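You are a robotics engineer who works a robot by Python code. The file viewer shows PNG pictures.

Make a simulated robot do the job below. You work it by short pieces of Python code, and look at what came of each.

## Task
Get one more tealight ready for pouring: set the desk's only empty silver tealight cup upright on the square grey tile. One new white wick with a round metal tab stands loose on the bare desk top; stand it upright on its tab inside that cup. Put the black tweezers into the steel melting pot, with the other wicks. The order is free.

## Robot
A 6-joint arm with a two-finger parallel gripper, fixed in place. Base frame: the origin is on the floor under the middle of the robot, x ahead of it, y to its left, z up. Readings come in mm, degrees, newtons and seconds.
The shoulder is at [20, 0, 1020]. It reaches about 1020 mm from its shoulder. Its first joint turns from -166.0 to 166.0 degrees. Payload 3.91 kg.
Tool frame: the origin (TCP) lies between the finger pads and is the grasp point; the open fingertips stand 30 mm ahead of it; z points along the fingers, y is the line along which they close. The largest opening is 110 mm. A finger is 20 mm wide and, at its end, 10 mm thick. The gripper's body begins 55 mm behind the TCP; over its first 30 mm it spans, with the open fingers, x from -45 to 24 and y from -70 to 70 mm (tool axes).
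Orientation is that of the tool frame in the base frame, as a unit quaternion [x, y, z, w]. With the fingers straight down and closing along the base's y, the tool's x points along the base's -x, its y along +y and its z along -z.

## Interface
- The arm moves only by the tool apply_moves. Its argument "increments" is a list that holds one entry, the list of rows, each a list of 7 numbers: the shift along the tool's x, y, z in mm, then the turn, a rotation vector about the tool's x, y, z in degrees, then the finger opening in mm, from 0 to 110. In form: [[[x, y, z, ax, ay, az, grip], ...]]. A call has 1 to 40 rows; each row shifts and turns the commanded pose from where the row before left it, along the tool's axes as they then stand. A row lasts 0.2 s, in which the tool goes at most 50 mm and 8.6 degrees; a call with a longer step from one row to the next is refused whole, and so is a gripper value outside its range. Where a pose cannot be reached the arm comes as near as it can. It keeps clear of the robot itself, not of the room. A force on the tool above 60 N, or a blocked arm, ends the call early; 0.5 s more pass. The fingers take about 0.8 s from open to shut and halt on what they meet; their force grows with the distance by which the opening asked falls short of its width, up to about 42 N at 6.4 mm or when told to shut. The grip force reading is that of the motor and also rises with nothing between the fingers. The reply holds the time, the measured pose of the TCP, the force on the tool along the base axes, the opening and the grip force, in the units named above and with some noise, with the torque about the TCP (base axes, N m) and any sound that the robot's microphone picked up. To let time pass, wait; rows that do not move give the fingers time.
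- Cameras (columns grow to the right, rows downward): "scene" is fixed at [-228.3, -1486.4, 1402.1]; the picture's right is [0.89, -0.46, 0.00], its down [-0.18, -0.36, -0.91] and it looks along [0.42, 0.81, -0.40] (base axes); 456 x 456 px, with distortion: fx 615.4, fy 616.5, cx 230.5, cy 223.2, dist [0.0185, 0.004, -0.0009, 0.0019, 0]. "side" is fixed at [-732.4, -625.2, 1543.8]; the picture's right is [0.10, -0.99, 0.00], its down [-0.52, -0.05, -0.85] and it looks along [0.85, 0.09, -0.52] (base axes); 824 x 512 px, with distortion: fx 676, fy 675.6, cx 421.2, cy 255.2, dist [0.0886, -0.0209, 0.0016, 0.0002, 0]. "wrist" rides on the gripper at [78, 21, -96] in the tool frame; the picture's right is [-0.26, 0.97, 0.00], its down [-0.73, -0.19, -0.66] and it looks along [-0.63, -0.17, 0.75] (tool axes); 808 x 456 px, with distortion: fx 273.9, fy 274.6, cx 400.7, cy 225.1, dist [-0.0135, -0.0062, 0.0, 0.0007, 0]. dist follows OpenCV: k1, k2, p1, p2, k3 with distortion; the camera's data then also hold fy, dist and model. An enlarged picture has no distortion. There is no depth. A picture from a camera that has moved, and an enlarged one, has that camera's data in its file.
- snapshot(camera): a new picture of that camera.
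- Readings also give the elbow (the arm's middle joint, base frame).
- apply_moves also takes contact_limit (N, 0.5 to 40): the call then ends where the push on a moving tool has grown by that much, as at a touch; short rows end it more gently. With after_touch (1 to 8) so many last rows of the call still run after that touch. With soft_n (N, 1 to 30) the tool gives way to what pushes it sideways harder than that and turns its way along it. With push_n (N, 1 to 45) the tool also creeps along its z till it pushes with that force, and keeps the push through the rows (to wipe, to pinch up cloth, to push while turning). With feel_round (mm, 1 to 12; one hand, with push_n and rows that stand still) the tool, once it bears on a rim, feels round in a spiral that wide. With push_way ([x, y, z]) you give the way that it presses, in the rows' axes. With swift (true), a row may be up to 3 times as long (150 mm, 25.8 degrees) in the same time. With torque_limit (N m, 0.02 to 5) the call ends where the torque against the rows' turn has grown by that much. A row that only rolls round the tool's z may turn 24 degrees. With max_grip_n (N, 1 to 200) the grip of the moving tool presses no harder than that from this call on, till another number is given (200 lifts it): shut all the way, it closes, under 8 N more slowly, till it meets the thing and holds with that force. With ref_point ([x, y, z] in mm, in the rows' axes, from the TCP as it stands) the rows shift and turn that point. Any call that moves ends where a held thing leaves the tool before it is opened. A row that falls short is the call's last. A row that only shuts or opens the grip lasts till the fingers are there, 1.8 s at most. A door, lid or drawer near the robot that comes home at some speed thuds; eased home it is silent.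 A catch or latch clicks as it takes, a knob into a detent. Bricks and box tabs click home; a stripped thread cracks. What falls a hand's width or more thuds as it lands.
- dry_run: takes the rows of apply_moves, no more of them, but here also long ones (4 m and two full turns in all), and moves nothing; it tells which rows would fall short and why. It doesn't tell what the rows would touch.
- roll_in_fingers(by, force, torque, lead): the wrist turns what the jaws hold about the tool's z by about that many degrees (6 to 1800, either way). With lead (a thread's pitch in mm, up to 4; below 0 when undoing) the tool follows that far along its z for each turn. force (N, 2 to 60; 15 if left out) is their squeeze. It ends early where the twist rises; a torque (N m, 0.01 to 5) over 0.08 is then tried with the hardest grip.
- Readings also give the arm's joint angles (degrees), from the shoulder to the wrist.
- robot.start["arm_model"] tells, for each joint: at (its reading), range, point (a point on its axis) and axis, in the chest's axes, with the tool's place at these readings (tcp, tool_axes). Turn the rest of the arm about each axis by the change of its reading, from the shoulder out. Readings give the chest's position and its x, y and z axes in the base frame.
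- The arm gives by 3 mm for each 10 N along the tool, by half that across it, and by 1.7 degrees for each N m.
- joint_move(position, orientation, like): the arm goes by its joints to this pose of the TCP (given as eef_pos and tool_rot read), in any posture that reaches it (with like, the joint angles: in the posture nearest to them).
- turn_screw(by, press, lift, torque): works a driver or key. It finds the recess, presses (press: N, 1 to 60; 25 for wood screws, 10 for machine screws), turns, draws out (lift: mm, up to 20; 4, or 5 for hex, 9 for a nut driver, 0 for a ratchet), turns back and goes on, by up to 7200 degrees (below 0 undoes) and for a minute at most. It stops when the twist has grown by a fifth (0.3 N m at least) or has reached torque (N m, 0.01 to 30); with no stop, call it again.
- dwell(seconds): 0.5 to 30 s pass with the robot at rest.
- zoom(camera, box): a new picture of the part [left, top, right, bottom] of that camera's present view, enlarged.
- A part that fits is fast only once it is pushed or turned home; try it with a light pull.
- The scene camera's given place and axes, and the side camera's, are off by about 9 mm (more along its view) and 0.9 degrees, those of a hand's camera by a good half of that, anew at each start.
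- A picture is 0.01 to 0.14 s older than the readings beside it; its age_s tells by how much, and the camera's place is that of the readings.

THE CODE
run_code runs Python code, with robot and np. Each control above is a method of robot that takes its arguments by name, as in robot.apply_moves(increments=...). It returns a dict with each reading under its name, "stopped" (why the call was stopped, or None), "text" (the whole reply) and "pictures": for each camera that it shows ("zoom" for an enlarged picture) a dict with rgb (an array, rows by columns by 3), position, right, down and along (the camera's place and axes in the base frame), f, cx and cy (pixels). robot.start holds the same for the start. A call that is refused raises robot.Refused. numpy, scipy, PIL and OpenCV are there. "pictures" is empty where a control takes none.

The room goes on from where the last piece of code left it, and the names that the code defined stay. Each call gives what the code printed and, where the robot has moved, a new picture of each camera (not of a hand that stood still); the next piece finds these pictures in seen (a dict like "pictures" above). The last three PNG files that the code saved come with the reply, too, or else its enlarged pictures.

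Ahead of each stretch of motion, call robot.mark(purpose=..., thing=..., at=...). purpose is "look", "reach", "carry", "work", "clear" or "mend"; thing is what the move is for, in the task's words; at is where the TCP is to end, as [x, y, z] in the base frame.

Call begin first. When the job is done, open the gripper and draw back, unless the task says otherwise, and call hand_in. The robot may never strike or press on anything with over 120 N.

Request:
begin()

```text
The code runs in /workdir/runs/start0.
time: 0.0
eef_pos: [497.9, -83.0, 1117.4]
tool_rot: [0.0, 1.0, 0.0, 0.0]
ft_force: [-0.1, 0.1, 0.4]
wrist_torque: [-0.05, 0.03, -0.01]
gripper_width: 110.0
gripper_force: 0.1
joint angles: [9.9, 17.6, 0.0, 83.6, 0.0, 78.7, -9.9]
elbow: [117.0, -16.6, 1429.0]
chest position: [-0.6, 0.4, 1019.5]
chest axes: [[1.0, 0.0, 0.0], [0.0, 1.0, 0.0], [0.0, 0.0, 1.0]]
at 0 s; pictures: scene, wrist, side
```

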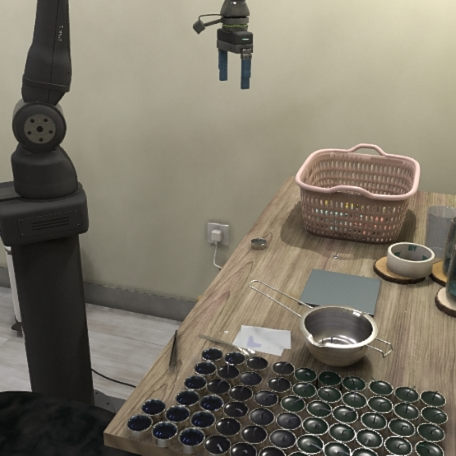

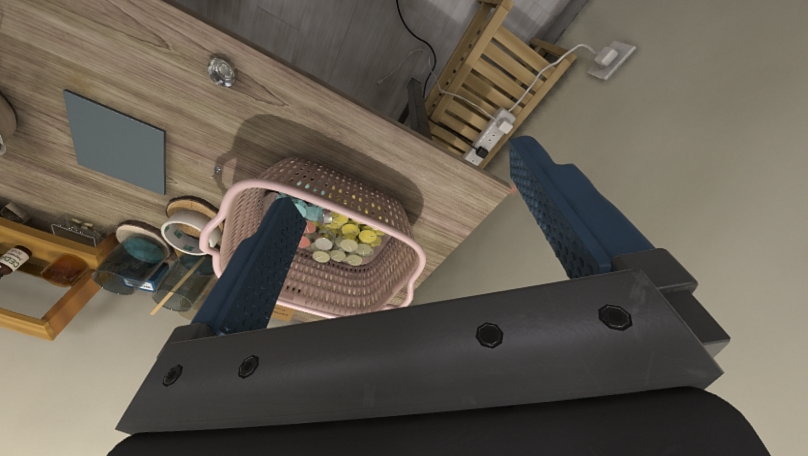

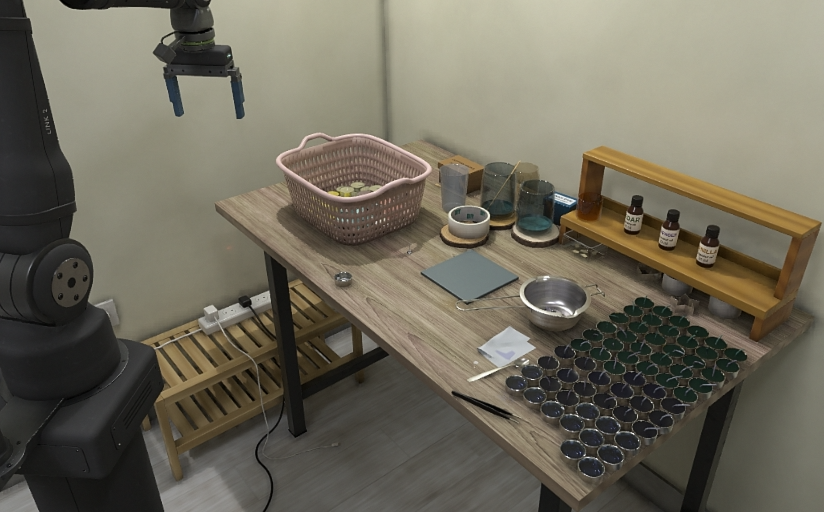

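```python
from PIL import Image
print(robot.start.keys())
print(robot.start['arm_model'])
for k,p in robot.start['pictures'].items():
    print(k,{a:b for a,b in p.items() if a!='rgb'})
z1=robot.zoom(camera='side',box=[320,220,460,310])
z2=robot.zoom(camera='side',box=[430,310,570,440])
z3=robot.zoom(camera='side',box=[440,240,620,350])
print({a:b for a,b in z1['pictures']['zoom'].items() if a!='rgb'}, z1['pictures']['zoom']['rgb'].shape)
```

```text
dict_keys(['stopped', 'text', 'time', 'eef_pos', 'tool_rot', 'ft_force', 'wrist_torque', 'gripper_width', 'gripper_force', 'joint angles', 'elbow', 'chest position', 'chest axes', 'pictures', 'arm_model'])
{'at': [9.88, 17.64, 0.0, 83.62, 0.01, 78.71, -9.89], 'range': [[-164.0, 164.0], [-84.0, 118.0], [0.0, 0.0], [2.0, 152.0], [-164.0, 164.0], [-115.0, 115.0], [-172.0, 172.0]], 'point': [[20.0, 0.0, -170.0], [20.0, 0.0, 0.0], [57.6, -6.6, 120.1], [117.2, -16.9, 409.3], [235.1, -37.5, 354.9], [497.9, -83.3, 301.8], [498.0, -83.3, 231.8]], 'axis': [[0.0, 0.0, -1.0], [0.1716, 0.9852, 0.0], [0.0, 0.0, 0.0], [0.1716, 0.9852, 0.0], [0.9662, -0.1683, -0.1952], [0.1717, 0.9852, 0.0001], [0.0006, 0.0, -1.0]], 'slides': [False, False, False, False, False, False, False], 'tcp': [498.0, -83.3, 96.8], 'tool_axes': [[-1.0, -0.0001, -0.0006], [-0.0001, 1.0, 0.0], [0.0006, 0.0, -1.0]]}
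scene {'position': array([ -228.3, -1486.4,  1402.1]), 'right': array([ 0.8902, -0.4556,  0.    ]), 'down': array([-0.1844, -0.3604, -0.9144]), 'along': array([ 0.4166,  0.814 , -0.4048]), 'f': 615.4, 'cx': 230.5, 'cy': 223.2, 'fy': 616.5, 'dist': array([ 0.0185,  0.004 , -0.0009,  0.0019,  0.    ]), 'model': 'radial', 'age_s': 0.045}
wrist {'position': array([ 419.8,  -62.5, 1213.4]), 'right': array([ 0.2576,  0.9662, -0.0014]), 'down': array([ 0.7291, -0.1934,  0.6565]), 'along': array([ 0.6341, -0.1701, -0.7543]), 'f': 273.9, 'cx': 400.7, 'cy': 225.1, 'fy': 274.6, 'dist': array([-0.0135, -0.0062,  0.    ,  0.0007,  0.    ]), 'model': 'radial', 'age_s': 0.027}
side {'position': array([-732.4, -625.2, 1543.8]), 'right': array([ 0.1025, -0.9947,  0.    ]), 'down': array([-0.5203, -0.0536, -0.8523]), 'along': array([ 0.8478,  0.0873, -0.523 ]), 'f': 676.0, 'cx': 421.2, 'cy': 255.2, 'fy': 675.6, 'dist': array([ 0.0886, -0.0209,  0.0016,  0.0002,  0.    ]), 'model': 'radial', 'age_s': 0.021}
{'position': array([-732.4, -625.2, 1543.8]), 'right': array([ 0.1025, -0.9947,  0.    ]), 'down': array([-0.5203, -0.0536, -0.8523]), 'along': array([ 0.8478,  0.0873, -0.523 ]), 'f': 3840.0, 'cx': 588.6, 'cy': 199.8, 'age_s': 0.021} (511, 824, 3)
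at 0 s; pictures: 002_zoom.png, 003_zoom.png, 004_zoom.png
```

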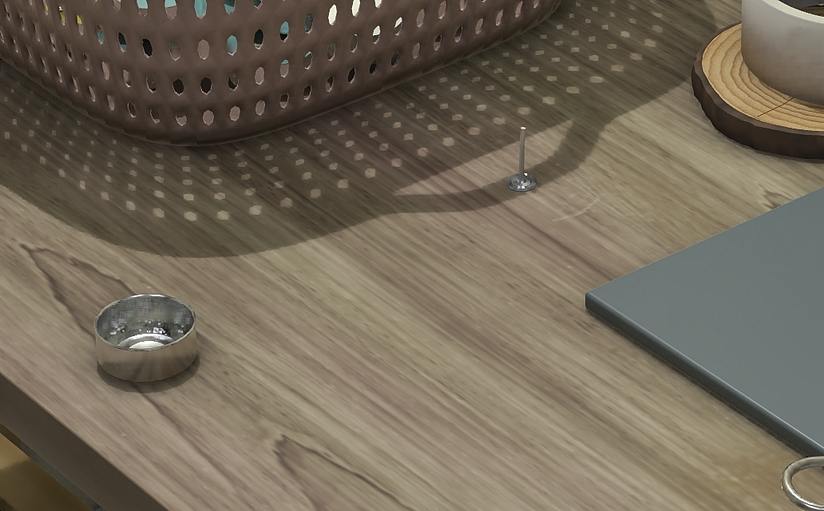

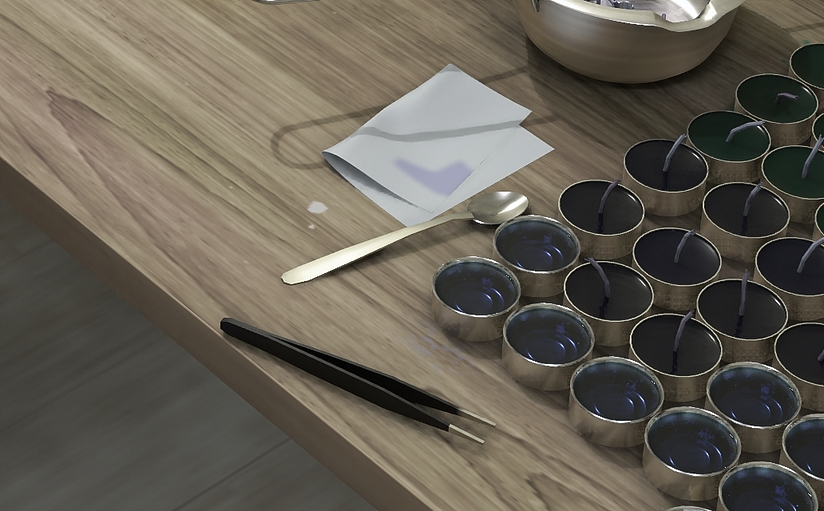

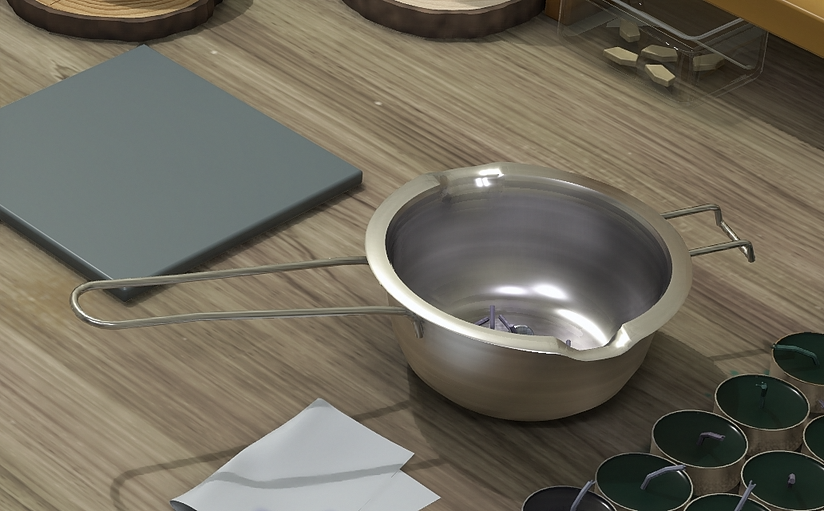

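```python
s1=robot.zoom(camera='scene',box=[240,210,360,330])
s2=robot.zoom(camera='scene',box=[140,300,240,400])
s3=robot.zoom(camera='scene',box=[245,250,400,405])
for s in (s1,s2,s3): print({a:b for a,b in s['pictures']['zoom'].items() if a!='rgb'}, s['pictures']['zoom']['rgb'].shape)
```

```text
{'position': array([ -228.3, -1486.4,  1402.1]), 'right': array([ 0.8902, -0.4556,  0.    ]), 'down': array([-0.1844, -0.3604, -0.9144]), 'along': array([ 0.4166,  0.814 , -0.4048]), 'f': 2341.7, 'cx': -36.0, 'cy': 50.2, 'age_s': 0.045} (456, 456, 3)
{'position': array([ -228.3, -1486.4,  1402.1]), 'right': array([ 0.8902, -0.4556,  0.    ]), 'down': array([-0.1844, -0.3604, -0.9144]), 'along': array([ 0.4166,  0.814 , -0.4048]), 'f': 2804.3, 'cx': 412.5, 'cy': -348.8, 'age_s': 0.045} (456, 456, 3)
{'position': array([ -228.3, -1486.4,  1402.1]), 'right': array([ 0.8902, -0.4556,  0.    ]), 'down': array([-0.1844, -0.3604, -0.9144]), 'along': array([ 0.4166,  0.814 , -0.4048]), 'f': 1815.0, 'cx': -42.4, 'cy': -78.9, 'age_s': 0.045} (456, 456, 3)
at 0 s; pictures: 005_zoom.png, 006_zoom.png, 007_zoom.png
```

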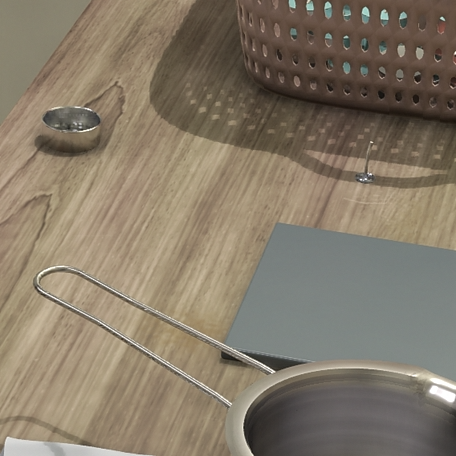

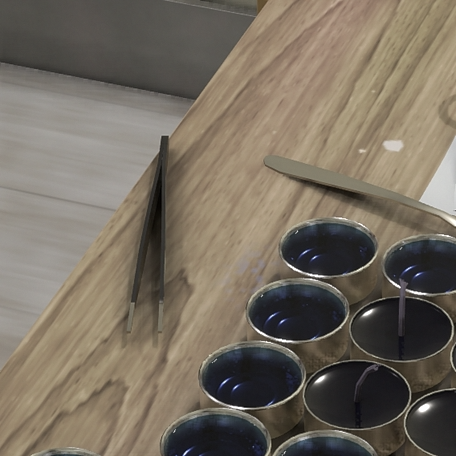

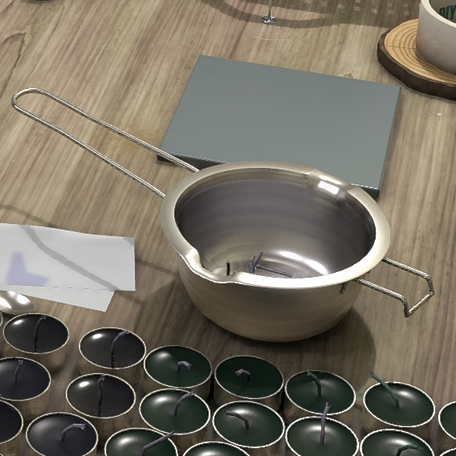

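```python
w1=robot.zoom(camera='wrist',box=[160,30,300,110])
w2=robot.zoom(camera='wrist',box=[150,130,290,210])
w3=robot.zoom(camera='wrist',box=[0,70,240,206])
for s in (w1,w2,w3): print({a:b for a,b in s['pictures']['zoom'].items() if a!='rgb'}, s['pictures']['zoom']['rgb'].shape)
```

```text
{'position': array([ 419.8,  -62.5, 1213.4]), 'right': array([ 0.2576,  0.9662, -0.0014]), 'down': array([ 0.7291, -0.1934,  0.6565]), 'along': array([ 0.6341, -0.1701, -0.7543]), 'f': 1459.6, 'cx': 1336.2, 'cy': 1070.2, 'age_s': 0.027} (455, 808, 3)
{'position': array([ 419.8,  -62.5, 1213.4]), 'right': array([ 0.2576,  0.9662, -0.0014]), 'down': array([ 0.7291, -0.1934,  0.6565]), 'along': array([ 0.6341, -0.1701, -0.7543]), 'f': 1524.5, 'cx': 1425.9, 'cy': 539.3, 'age_s': 0.027} (455, 808, 3)
{'position': array([ 419.8,  -62.5, 1213.4]), 'right': array([ 0.2576,  0.9662, -0.0014]), 'down': array([ 0.7291, -0.1934,  0.6565]), 'along': array([ 0.6341, -0.1701, -0.7543]), 'f': 777.5, 'cx': 1267.1, 'cy': 499.1, 'age_s': 0.027} (455, 808, 3)
at 0 s; pictures: 008_zoom.png, 009_zoom.png, 010_zoom.png
```

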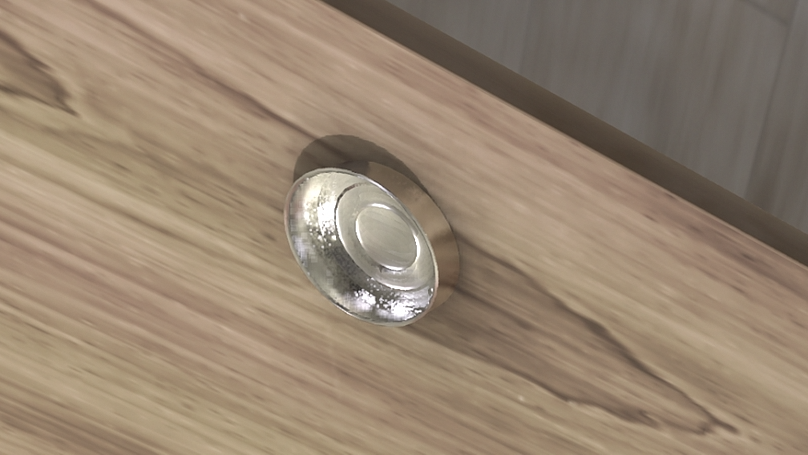

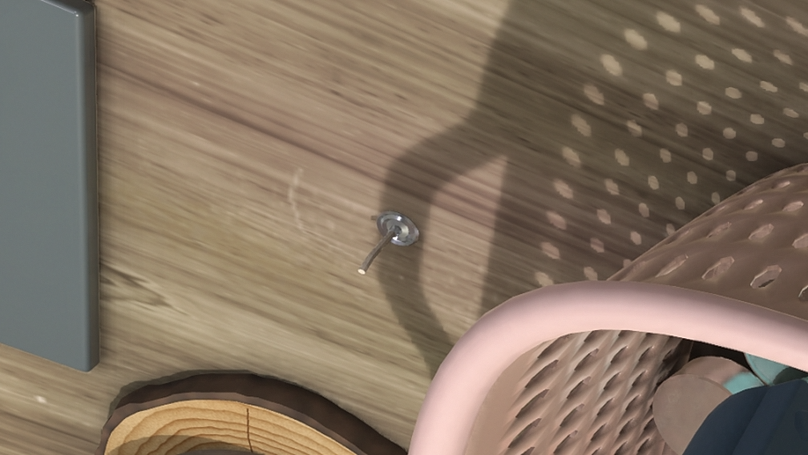

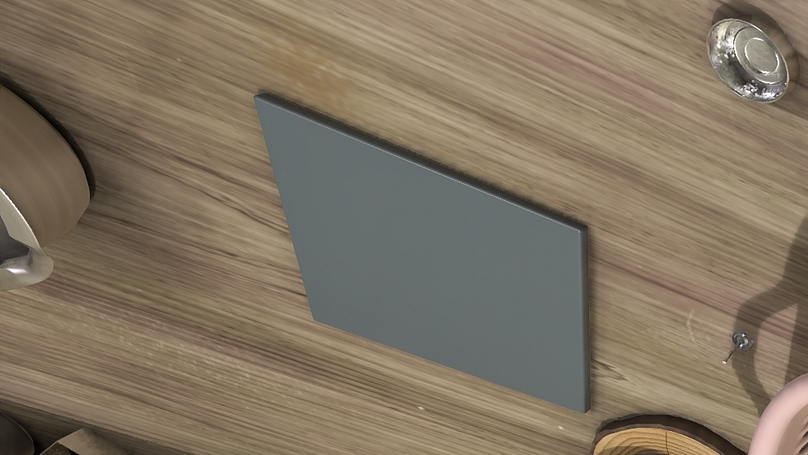

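```python
import cv2
from scipy.spatial.transform import Rotation as Rot
from scipy.optimize import least_squares
def P(z): return z['pictures']['zoom'] if 'pictures' in z else z
def ray(p,u,v):
    p=P(p)
    fy=p.get('fy',p['f'])
    if 'dist' in p:
        K=np.array([[p['f'],0,p['cx']],[0,fy,p['cy']],[0,0,1.]])
        x,y=cv2.undistortPoints(np.array([[[u,v]]],float),K,np.array(p['dist']))[0,0]
    else:
        x,y=(u-p['cx'])/p['f'],(v-p['cy'])/fy
    d=x*np.array(p['right'])+y*np.array(p['down'])+np.array(p['along'])
    return np.array(p['position'],float),d/np.linalg.norm(d)
def tri(rays):
    A=np.zeros((3,3));b=np.zeros(3)
    for o,d in rays:
        M=np.eye(3)-np.outer(d,d);A+=M;b+=M@o
    X=np.linalg.solve(A,b)
    return X,[round(float(np.linalg.norm(np.cross(X-o,d))),1) for o,d in rays]
def onz(r,z):
    o,d=r;return o+d*(z-o[2])/d[2]
def proj(p,X):
    p=P(p);v=np.array(X)-p['position']
    x,y,z=v@p['right'],v@p['down'],v@p['along']
    x/=z;y/=z
    if 'dist' in p:
        k1,k2,p1,p2,k3=p['dist'];r2=x*x+y*y;f=1+k1*r2+k2*r2*r2+k3*r2**3
        x,y=x*f+2*p1*x*y+p2*(r2+2*x*x),y*f+p1*(r2+2*y*y)+2*p2*x*y
    return np.array([p['cx']+p['f']*x,p['cy']+p.get('fy',p['f'])*y])
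np.set_printoptions(precision=1,suppress=True)
F={
'tab':[(z1,522,183),(s1,366,177),(w2,398,229)],
'wtop':[(z1,523,128),(s1,372,141),(w2,362,271)],
'cup':[(z1,146,321),(s1,71,119),(w1,361,247)],
'A':[(z1,586,294),(s1,277,224),(w3,583,230)],
'B':[(z3,143,44),(s3,400,87),(w3,586,411)],
'C':[(z3,362,173),(s3,380,190),(w3,314,319)],
'D':[(z3,125,290),(s3,158,150),(w3,255,97)],
'twend':[(z2,224,320),(s2,165,137)],
'twt1':[(z2,484,442),(s2,129,331)],
'twt2':[(z2,495,425),(s2,161,331)],
'spot':[(z2,317,207),(s2,393,145)],
'spoon':[(z2,284,278),(s2,266,161)],
'potc':[(z3,529,258),(s3,275,223)],
'hand':[(z3,73,300),(s3,14,98)],
}
for k,v in F.items():
    print(k,*tri([ray(*a) for a in v]))
```

```text
tab [ 575.  -464.   750.9] [6.3, 3.9, 7.8]
wtop [ 576.8 -464.4  775.3] [6.2, 3.7, 7.6]
cup [ 435.8 -340.5  766.2] [5.1, 3.7, 4.9]
A [ 485.5 -499.5  757.2] [5.7, 3.9, 7.6]
B [ 591.3 -602.6  756.8] [5.2, 4.6, 8.5]
C [ 486.6 -708.6  758.4] [6.8, 4.6, 10.3]
D [ 380.5 -604.5  760.1] [6.9, 4.5, 9.2]
twend [ 116.7 -589.2  761. ] [3.3, 3.3]
twt1 [  57.9 -697.3  759.7] [2.9, 2.9]
twt2 [  68.5 -701.9  759.1] [3.0, 3.0]
spot [ 201.7 -626.   753.5] [2.9, 2.9]
spoon [ 151.  -613.5  754.7] [2.2, 2.2]
potc [ 346.6 -769.2  807.3] [2.6, 2.6]
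hand [ 274.3 -585.2  820.4] [0.4, 0.4]
at 0 s; pictures: none, as the robot has not moved
```

```python
g1=robot.zoom(camera='side',box=[130,30,290,130])
g2=robot.zoom(camera='scene',box=[185,5,280,100])
g3=robot.zoom(camera='wrist',box=[450,110,730,300])
tcp=np.array(robot.start['eef_pos'])
for g in (g1,g2,g3):
    print([ (sy,sx,proj(g,tcp+[sx*10,sy*55,-30])) for sy in(-1,1) for sx in (-1,1)])
print([ (sy,sx,proj(robot.start['pictures']['wrist'],tcp+[sx*10,sy*55,-30])) for sy in(-1,1) for sx in (-1,1)])
```

```text
[(-1, -1, array([531.8, 426.8])), (-1, 1, array([549.2, 408.8])), (1, -1, array([252.2, 416.6])), (1, 1, array([273. , 398.9]))]
[(-1, -1, array([263.8, 403.4])), (-1, 1, array([297.9, 399.8])), (1, -1, array([169.4, 366.3])), (1, 1, array([202.1, 363.1]))]
[(-1, -1, array([-279.8,  199. ])), (-1, 1, array([-242. ,  261.2])), (1, -1, array([194.9,  86.5])), (1, 1, array([196.1, 166.6]))]
[(-1, -1, array([300.9, 191.6])), (-1, 1, array([317.1, 218.6])), (1, -1, array([506.1, 142.9])), (1, 1, array([506.7, 177.6]))]
at 0 s; pictures: 011_zoom.png, 012_zoom.png, 013_zoom.png
```

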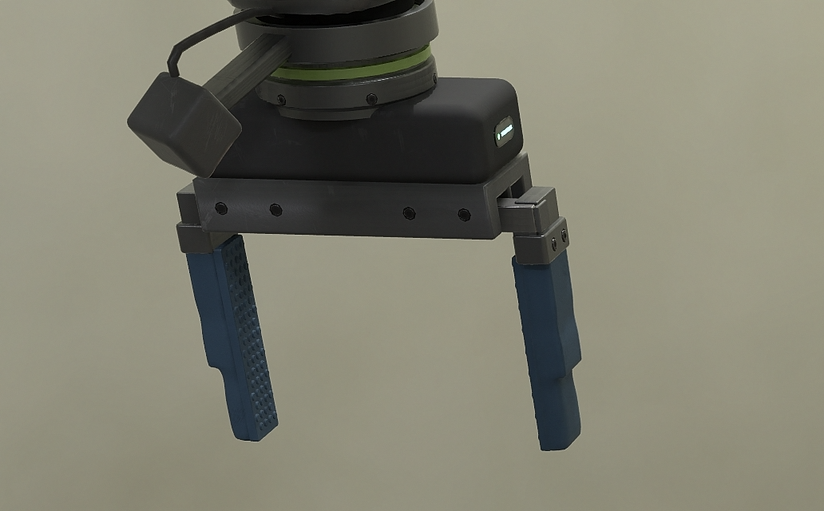

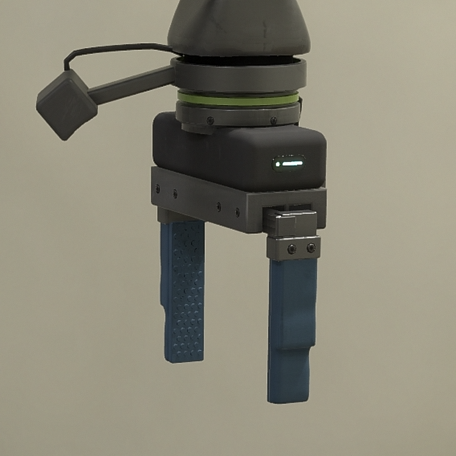

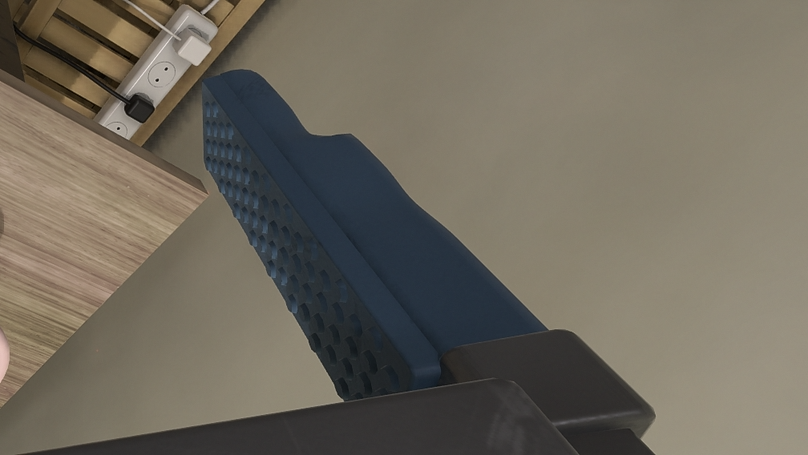

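```python
g4=robot.zoom(camera='wrist',box=[220,160,380,250])
g5=robot.zoom(camera='side',box=[260,120,480,260])
g6=robot.zoom(camera='scene',box=[285,130,440,285])
for g in (g4,):
    print([ (sy,sx,proj(g,tcp+[sx*10,sy*55,-30])) for sy in(-1,) for sx in (-1,1)])
```

```text
[(-1, -1, array([411.1, 161.6])), (-1, 1, array([492.9, 296.4]))]
at 0 s; pictures: 014_zoom.png, 015_zoom.png, 016_zoom.png
```

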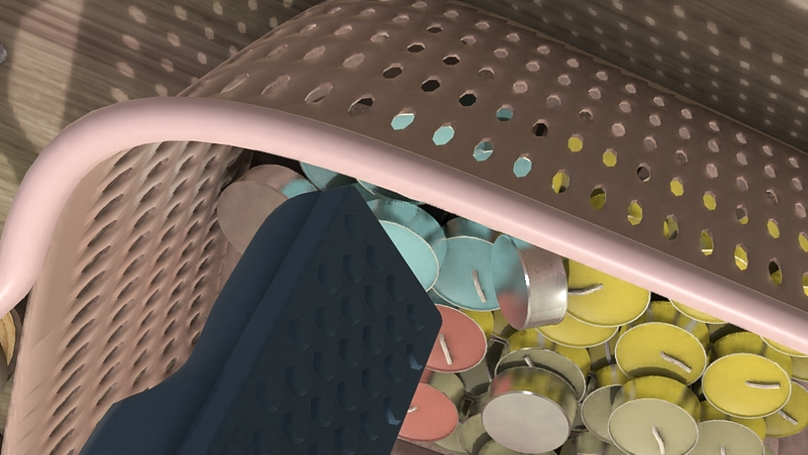

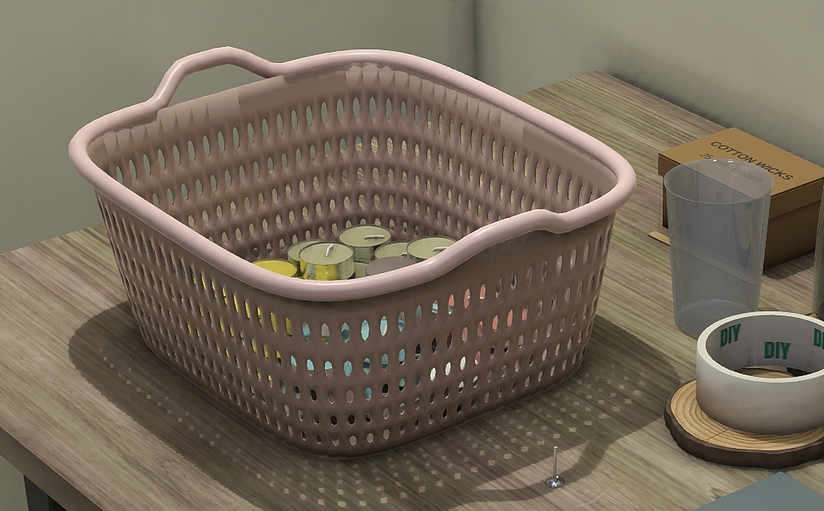

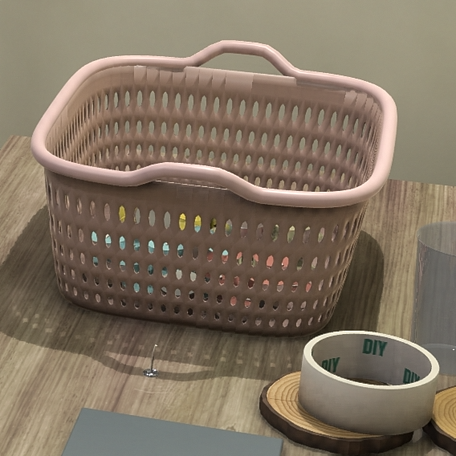

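```python
R0=Rot.from_quat(robot.start['tool_rot']).as_matrix()
def camname(p):
    p=P(p)
    if abs(p['position'][0]+228.3)<.5 and abs(p['position'][1]+1486.4)<.5: return 0
    if abs(p['position'][0]+732.4)<.5: return 1
    return 2
def corr(p,c):
    p=dict(P(p)); k=camname(p); cc=c[6*k:6*k+6]
    M=np.array([p['right'],p['down'],p['along']]).T
    p['position']=np.array(p['position'])+M@cc[:3]
    M2=M@Rot.from_rotvec(np.radians(cc[3:])).as_matrix()
    p['right'],p['down'],p['along']=M2.T
    return p
KN=[] # known points: (pic,u,v,X,sigma_mm)
def ft(sx,sy,y=55): return tcp+np.array([sx*9.8,sy*y,-30])
KN+=[(g1,259,441,ft(-1,1),1),(g1,278,425,ft(1,1),1),(g1,541,450,ft(-1,-1),1),
     (g2,171,363,ft(-1,1),1),(g2,204,359,ft(1,1),1),(g2,268,401,ft(-1,-1),1),
     (g3,202,81,ft(-1,1),.6),(g3,204,166,ft(1,1),.6),(g4,354,186,ft(-1,-1),.6),(g4,442,315,ft(1,-1),.6)]
F['bh']=[(g5,515,222),(g6,186,171)]
F['spot2']=[(z3,378,103),(w3,421,408)]
sig={k:0.8 for k in F}; sig.update(potc=3,hand=4,bh=8)
def res_ray(p,u,v,X):
    o,d=ray(p,u,v); e=(X-o)-d*((X-o)@d)
    return e
planes=[['A','B','C','D'],['spot','spot2']]
def BA(verbose=True):
    keys=list(F)
    X0=np.concatenate([np.zeros(18)]+[tri([ray(*a) for a in F[k]])[0] for k in keys])
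    def f(x):
        c=x[:18];r=[]
        r+=list(c[:6]/[5,5,8,.52,.52,.52])+list(c[6:12]/[5,5,8,.52,.52,.52])+list(c[12:]/[3,3,4.5,.3,.3,.3])
        pts={k:x[18+3*i:21+3*i] for i,k in enumerate(keys)}
        for k in keys:
            for (p,u,v) in F[k]: r+=list(res_ray(corr(p,c),u,v,pts[k])/sig.get(k,.8))
        for (p,u,v,X,s) in KN: r+=list(res_ray(corr(p,c),u,v,X)/s)
        for pl in planes:
            zz=np.array([pts[k][2] for k in pl]); r+=list((zz-zz.mean())/.3)
        r.append((pts['tab'][2]-1.5-pts['spot'][2])/1)
        return np.array(r)
    s=least_squares(f,X0)
    pts={k:s.x[18+3*i:21+3*i] for i,k in enumerate(keys)}
    cov=np.linalg.inv(s.jac.T@s.jac); sd=np.sqrt(np.diag(cov))
    if verbose:
        print('cost',s.cost); print(np.round(s.x[:18].reshape(3,6),2).tolist())
        for i,k in enumerate(keys): print(k,pts[k],sd[18+3*i:21+3*i],tri([ray(corr(p,s.x[:18]),u,v) for p,u,v in F[k]])[1])
    return s.x[:18],pts
C,pts=BA()
print([np.linalg.norm(pts[a]-pts[b]) for a,b in ['AB','BC','CD','DA']])
print([res_ray(corr(p,C),u,v,X) for p,u,v,X,s in KN])
```

```text
cost 18.048162788299027
[[3.12, 0.77, 4.68, 0.0, 0.03, -0.78], [0.18, -0.77, 3.89, 0.32, -0.18, 0.17], [2.81, -2.25, 9.87, 0.06, -0.25, 0.61]]
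tab [ 579.3 -458.6  752.1] [1.7 1.7 1.7] [0.3, 0.2, 0.1]
wtop [ 580.9 -459.   776.4] [1.6 1.7 1.7] [0.2, 0.3, 0.1]
cup [ 441.9 -334.6  766.4] [1.3 1.4 1.5] [0.5, 0.4, 0.2]
A [ 490.7 -493.5  757.6] [1.6 1.8 1.8] [0.3, 0.3, 0.1]
B [ 595.1 -597.1  757.7] [1.9 2.1 1.8] [1.0, 0.2, 0.9]
C [ 491.4 -702.7  757.7] [2.  2.4 1.8] [0.7, 0.5, 0.3]
D [ 386.9 -598.1  757.9] [1.8 2.1 1.8] [0.9, 0.7, 0.9]
twend [ 127.4 -584.9  757.2] [2.2 2.3 2.1] [0.0, 0.0]
twt1 [  68.8 -693.7  755.4] [2.4 2.6 2.3] [0.1, 0.1]
twt2 [  79.4 -698.3  754.9] [2.4 2.6 2.3] [0.2, 0.2]
spot [ 212.6 -621.6  750.8] [1.9 2.3 1.9] [0.0, 0.0]
spoon [ 161.8 -609.2  751.3] [2.2 2.3 2.1] [0.9, 0.9]
potc [ 357.  -765.1  806.9] [4.6 3.7 4. ] [0.8, 0.8]
hand [ 283.9 -580.9  819.3] [5.4 4.5 4.9] [3.5, 3.5]
bh [ 615.9 -432.2  908.9] [13.6  9.4  8.6] [2.0, 2.0]
spot2 [ 563.8 -712.1  750.9] [2.2 2.6 1.9] [0.2, 0.2]
[np.float64(147.14124318758834), np.float64(148.03366736508468), np.float64(147.96354984877738), np.float64(147.3361533314077)]
[array([ 0.1, -0.3, -0.1]), array([ 0.5, -0.8,  0.3]), array([-0.3,  0.5, -0.1]), array([ 0.4, -0.1,  0.3]), array([-0.1, -0.1, -0.4]), array([-1.1,  0.6,  0.1]), array([ 0.1, -0.2, -0. ]), array([ 0. , -0.2, -0.1]), array([-0.4,  0.2, -0.3]), array([0.6, 0.3, 0.2])]
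at 0 s; pictures: none, as the robot has not moved
```

```python
def projN(p,X):
    p=P(p);v=X-np.array(p['position'])
    x,y,z=v@p['right'],v@p['down'],v@p['along']
    z=np.where(z<1,1e-3,z);x=x/z;y=y/z
    if 'dist' in p:
        k1,k2,p1,p2,k3=p['dist'];r2=np.minimum(x*x+y*y,5);f=1+k1*r2+k2*r2*r2+k3*r2**3
        x,y=x*f+2*p1*x*y+p2*(r2+2*x*x),y*f+p1*(r2+2*y*y)+2*p2*x*y
    return np.stack([p['cx']+p['f']*x,p['cy']+p.get('fy',p['f'])*y],-1)
def ortho(p,cx,cy,z,half,n=500,grid=50,c=None):
    p=corr(p,C if c is None else c)
    xs=np.linspace(cx-half,cx+half,n);ys=np.linspace(cy+half,cy-half,n)
    X,Y=np.meshgrid(xs,ys)
    uv=projN(p,np.stack([X,Y,np.full_like(X,z)],-1)).astype(np.float32)
    im=cv2.remap(np.ascontiguousarray(p['rgb']),uv[...,0],uv[...,1],cv2.INTER_CUBIC)
    s=(n-1)/(2*half); ov=im.copy()
    for g in np.arange(np.ceil((cx-half)/grid)*grid,cx+half,grid):
        u=int(round((g-cx+half)*s));cv2.line(ov,(u,0),(u,n),(0,255,255),1);cv2.putText(im,str(int(g)),(u+2,12),0,.4,(255,255,0));cv2.putText(ov,str(int(g)),(u+2,12),0,.4,(255,255,0))
    for g in np.arange(np.ceil((cy-half)/grid)*grid,cy+half,grid):
        v=int(round((cy+half-g)*s));cv2.line(ov,(0,v),(n,v),(0,255,255),1);cv2.putText(im,str(int(g)),(2,v-2),0,.4,(255,255,0));cv2.putText(ov,str(int(g)),(2,v-2),0,.4,(255,255,0))
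    return (im*.65+ov*.35).astype(np.uint8)
g7=robot.zoom(camera='wrist',box=[140,140,440,320])
for z in (880,905):
    Image.fromarray(np.hstack([ortho(p,660,-380,z,220) for p in (g5,g6,g7)])).save(f'o{z}.png')
Image.fromarray(np.hstack([ortho(p,400,-560,750,420,600,100) for p in robot.start['pictures'].values()])).save(f'desk.png')
```

```text
at 0 s; pictures: o880.png, o905.png, desk.png
```

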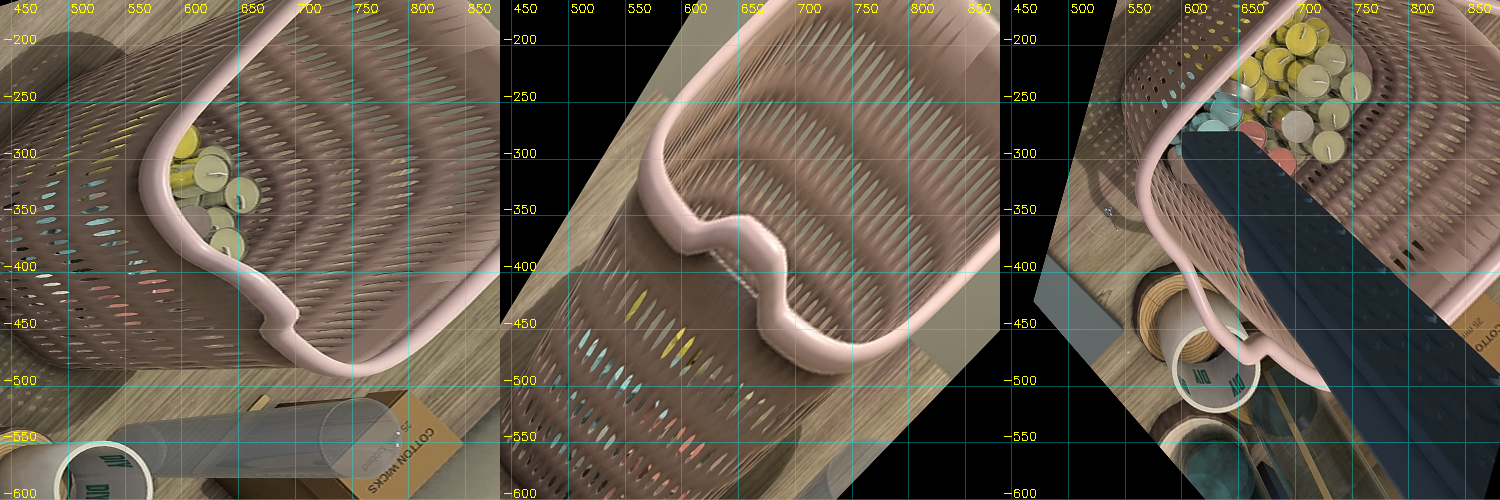

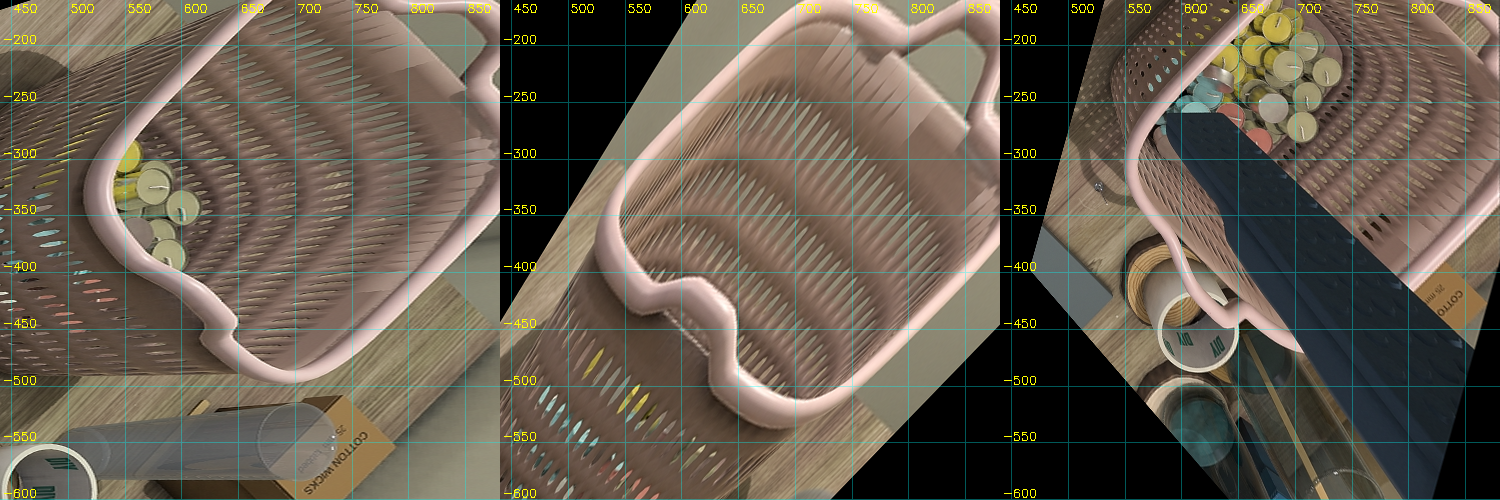

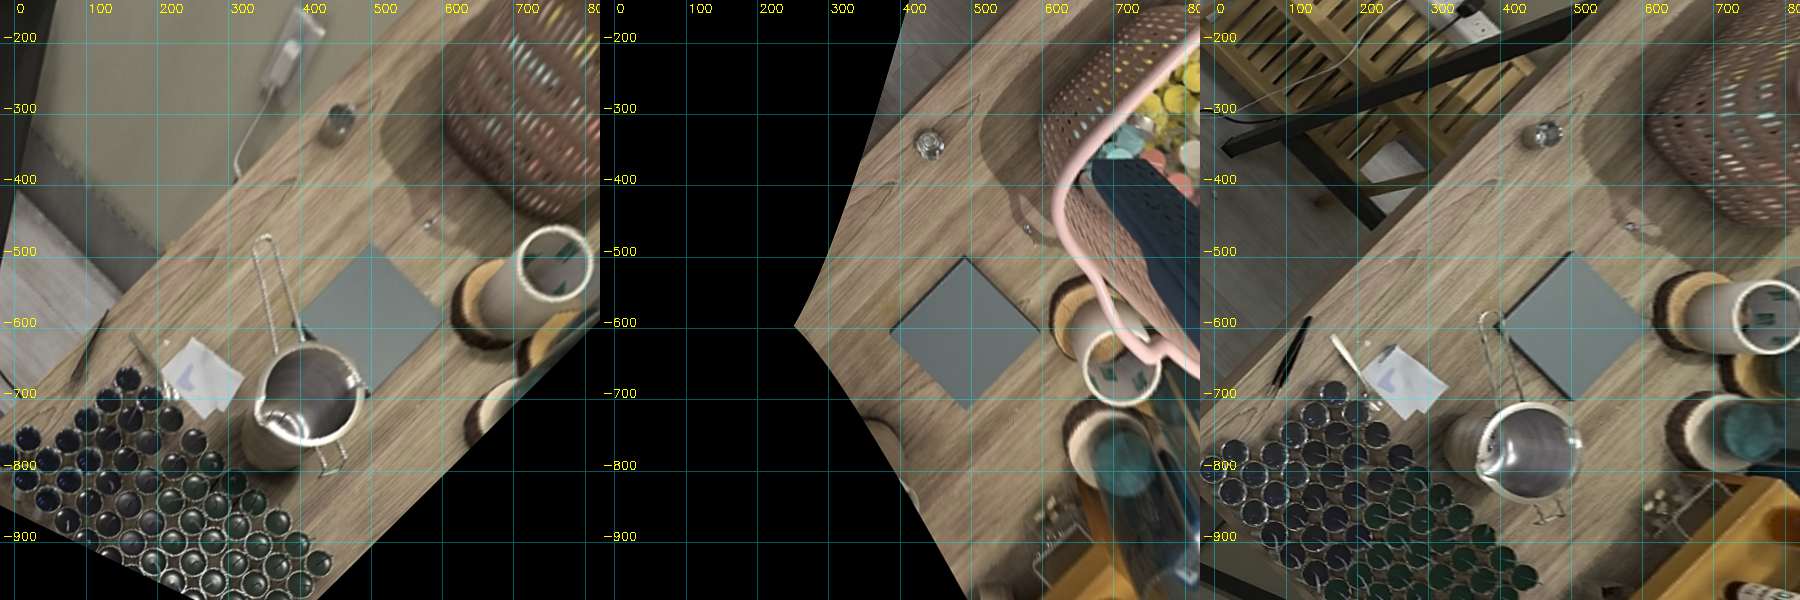

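```python
from scipy.spatial.transform import Slerp
Rdown=Rot.from_quat([0,1,0,0])
def Ry(yaw,tilt=0): return Rot.from_euler('z',yaw,degrees=True)*Rdown*Rot.from_euler('y',tilt,degrees=True)
cmd={'p':np.array(robot.start['eef_pos'],float),'R':Rdown,'g':110.}
last=robot.start
def show(r):
    R=Rot.from_quat(r['tool_rot'])
    print('t',r['time'],'stopped',r['stopped'],'pos',r['eef_pos'],'cmd',cmd['p'],'rot err',np.round(np.degrees((R*cmd['R'].inv()).as_rotvec()),2).tolist(),'F',r['ft_force'],'w',r['gripper_width'],'gf',r['gripper_force'],'J',r['joint angles'])
    for l in r['text'].splitlines():
        if 'sound' in l.lower() or 'mean' in l.lower(): print(l)
def path_poses(wps,R1=None,g1=None,speed=30,blend=40,rspan=(0,1),gspan=(0,1),n=None):
    W=[cmd['p']]+[np.array(w,float) for w in wps]
    D=[W[0]]
    for i in range(1,len(W)-1):
        a,b,c=W[i-1],W[i],W[i+1]
        la,lc=np.linalg.norm(b-a),np.linalg.norm(c-b)
        pa=b+(a-b)/la*min(blend,la*(.6 if i==1 else .5));pc=b+(c-b)/lc*min(blend,lc*(.6 if i==len(W)-2 else .5))
        for t in np.linspace(0,1,12): D.append((1-t)**2*pa+2*t*(1-t)*b+t*t*pc)
    D.append(W[-1]);D=np.array(D)
    s=np.concatenate([[0],np.cumsum(np.linalg.norm(np.diff(D,axis=0),axis=1))]);L=s[-1]
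    R1=cmd['R'] if R1 is None else R1; g1=cmd['g'] if g1 is None else g1
    ang=np.degrees((cmd['R'].inv()*R1).magnitude())
    if n is None: n=int(max(2,np.ceil(L/speed),np.ceil(ang/(rspan[1]-rspan[0])/5.4)))
    sl=Slerp([0,1],Rot.concatenate([cmd['R'],R1]));out=[]
    for k in range(1,n+1):
        t=k/n;u=t*t*(3-2*t)
        p=np.array([np.interp(u*L,s,D[:,j]) for j in range(3)])
        ur=np.clip((u-rspan[0])/(rspan[1]-rspan[0]),0,1);ug=np.clip((u-gspan[0])/(gspan[1]-gspan[0]),0,1)
        out.append((p,sl(ur),cmd['g']+(g1-cmd['g'])*ug))
    return out
def to_rows(poses):
    p,R=cmd['p'],cmd['R'];rows=[]
    for q,S,g in poses:
        rows.append([float(v) for v in list(R.inv().apply(q-p))+list(np.degrees((R.inv()*S).as_rotvec()))+[g]]);p,R=q,S
    return rows
def run(poses,**kw):
    global last
    r=robot.apply_moves(increments=[to_rows(poses)],**kw)
    cmd['p'],cmd['R'],cmd['g']=np.array(poses[-1][0]),poses[-1][1],float(poses[-1][2])
    if r['stopped']:
        cmd['p']=np.array(r['eef_pos'],float);cmd['R']=Rot.from_quat(r['tool_rot'])
    last=r;show(r);return r
def hold(g,n=1): return [(cmd['p'].copy(),cmd['R'],g)]*n
ps=path_poses([[442,-334.6,900],[442,-334.6,835]],Ry(45),62,blend=60,rspan=(0,.9),gspan=(0,.8))
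print(robot.dry_run(increments=[to_rows(ps)])['text'])
robot.mark(purpose='reach',thing='empty silver tealight cup',at=[442,-334.6,783])
r=run(ps)
wc=r['pictures']['wrist'];u,v=proj(corr(wc,C),pts['cup']);print(u,v)
c1=robot.zoom(camera='wrist',box=[int(u-110),max(0,int(v-70)),int(u+110),max(0,int(v-70))+124])
u,v=proj(corr(r['pictures']['side'],C),pts['cup']+[0,0,25])
c2=robot.zoom(camera='side',box=[int(u-70),int(v-43),int(u+70),int(v+44)])
u,v=proj(corr(r['pictures']['scene'],C),pts['cup']+[0,0,25])
c3=robot.zoom(camera='scene',box=[int(u-38),int(v-38),int(u+38),int(v+38)])
```

```text
every row is in reach
t 3.2 stopped None pos [442.5, -334.3, 832.3] cmd [ 442.  -334.6  835. ] rot err [0.11, 0.04, -0.08] F [-0.2, -1.0, -0.5] w 62.5 gf 0.0 J [38.4, 44.9, 0.0, 89.5, 0.1, 45.7, -83.3]
Traceback (most recent call last):
  File "code9", line 49, in <module>
    wc=r['pictures']['wrist'];u,v=proj(corr(wc,C),pts['cup']);print(u,v)
       ~~~~~~~~~~~~~^^^^^^^^^
KeyError: 'wrist'
at 3 s; pictures: scene, wrist, side
```

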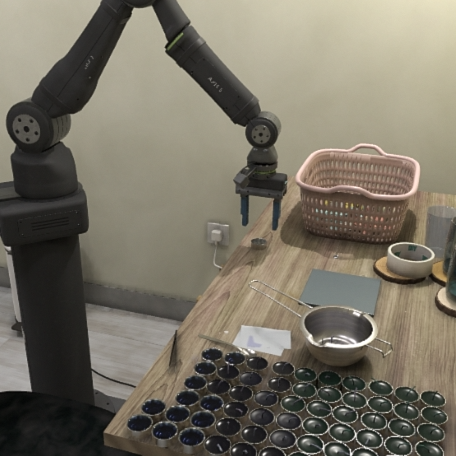

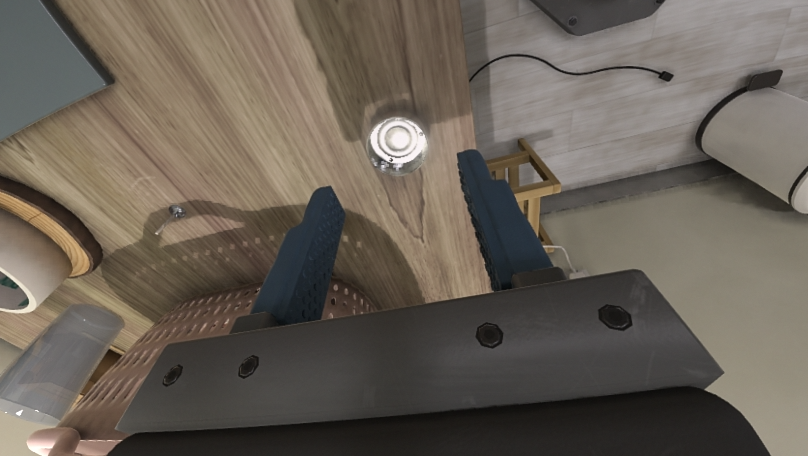

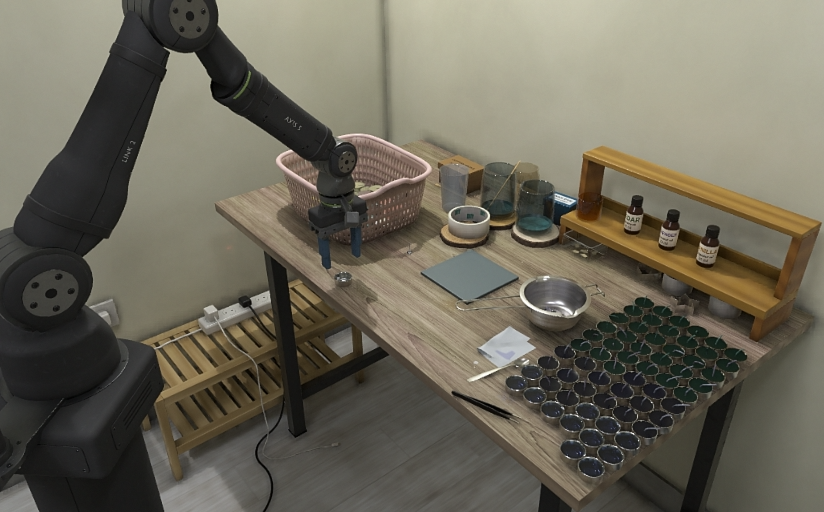

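```python
print(r['text'])
SZ={'wrist':(808,456),'side':(824,512),'scene':(456,456)}
def zat(cam,X,w):
    p=robot.snapshot(camera=cam)['pictures'][cam] if cam=='wrist' else robot.start['pictures'][cam]
    u,v=proj(corr(p,C),np.array(X,float));W,H=SZ[cam];h=w*H/W
    l=int(np.clip(u-w/2,0,W-w));t=int(np.clip(v-h/2,0,H-h))
    return robot.zoom(camera=cam,box=[l,t,l+w,int(t+h)])
c1=robot.zoom(camera='wrist',box=[290,100,510,224])
c2=zat('side',pts['cup']+[0,0,25],140)
c3=zat('scene',pts['cup']+[0,0,25],76)
print(c1['text'])
def tool2base(r,v): return np.array(r['eef_pos'])+Rot.from_quat(r['tool_rot']).apply(v)
rc=r
for g in (c1,c2,c3):
    print([(sy,sx,proj(corr(g,C),tool2base(r,[sx*9.8,sy*31.25,30]))) for sy in(-1,1) for sx in (-1,1)],proj(corr(g,C),pts['cup']))
print(P(c1)['position'], tool2base(r,[78,21,-96]))
```

```text
time: 3.2
eef_pos: [442.5, -334.3, 832.3]
tool_rot: [-0.382, 0.924, 0.001, 0.0]
ft_force: [-0.2, -1.0, -0.5]
wrist_torque: [0.02, 0.01, 0.01]
gripper_width: 62.5
gripper_force: 0.0
joint angles: [38.4, 44.9, 0.0, 89.5, 0.1, 45.7, -83.3]
elbow: [236.2, -172.8, 1337.6]
joints allow a turn about the tool's z of: [250.0, -90.0]
chest position: [-0.6, 0.4, 1019.5]
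chest axes: [[1.0, 0.0, 0.0], [0.0, 1.0, 0.0], [0.0, 0.0, 1.0]]
3.65 times; it has an f, cx and cy of its own
[(-1, -1, array([215.7, 418.1])), (-1, 1, array([160., 311.])), (1, -1, array([632.8, 322.3])), (1, 1, array([613.1, 196.7]))] [398. 194.]
[(-1, -1, array([468.6, 192. ])), (-1, 1, array([499.6, 214.2])), (1, -1, array([319.6, 250.5])), (1, 1, array([350. , 273.8]))] [417.4 318.8]
[(-1, -1, array([313.4, 207.6])), (-1, 1, array([300.7, 227.1])), (1, -1, array([161.5, 185.3])), (1, 1, array([147.1, 204.4]))] [226.5 288.8]
[ 373.1 -375.6  928.7] [ 372.5 -374.7  928.3]
at 3 s; pictures: 021_zoom.png, 022_zoom.png, 023_zoom.png
```

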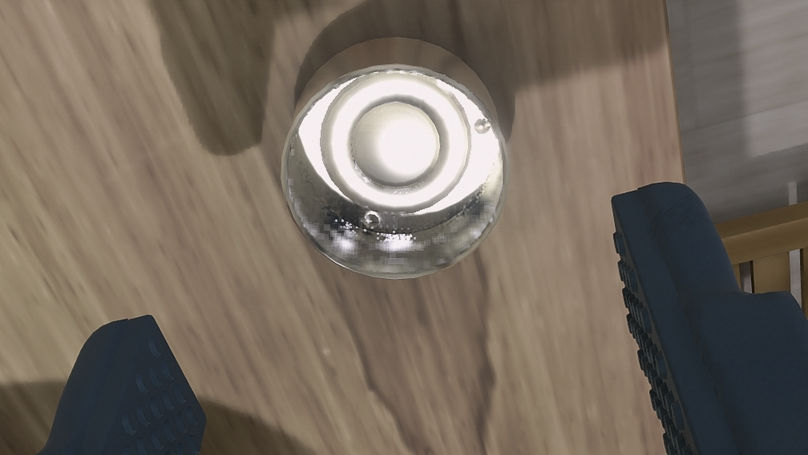

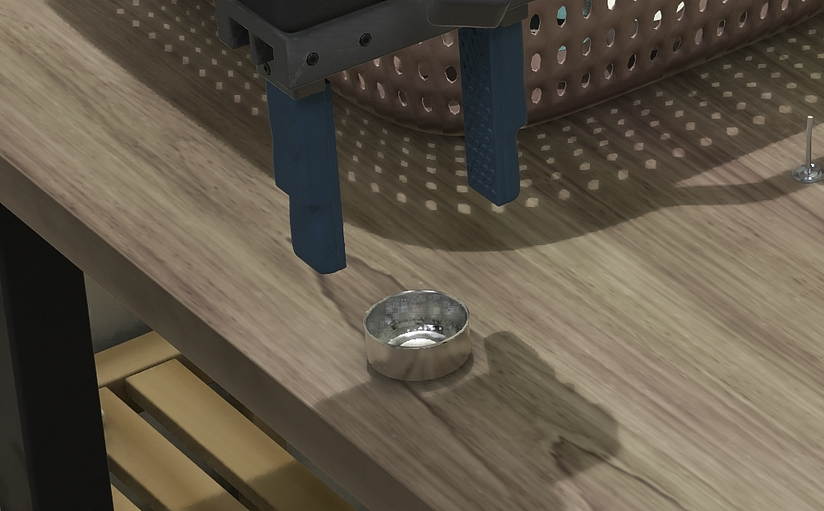

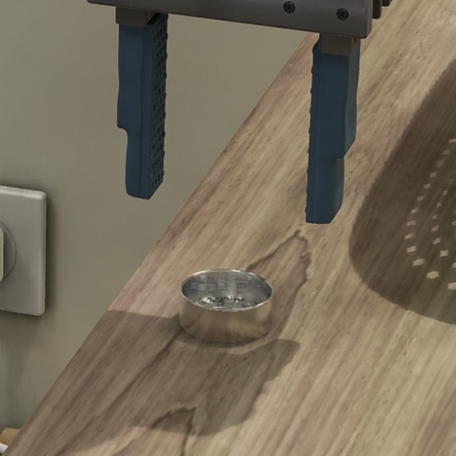

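```python
c4=zat('wrist',pts['tab'],140)
c5=zat('wrist',pts['A'],140)
print(proj(corr(c4,C),pts['tab']),proj(corr(c4,C),pts['wtop']),proj(corr(c5,C),pts['A']))
```

```text
[416.9 233.3] [298.1 356.8] [435.1 246.2]
at 3 s; pictures: 025_zoom.png, 027_zoom.png
```

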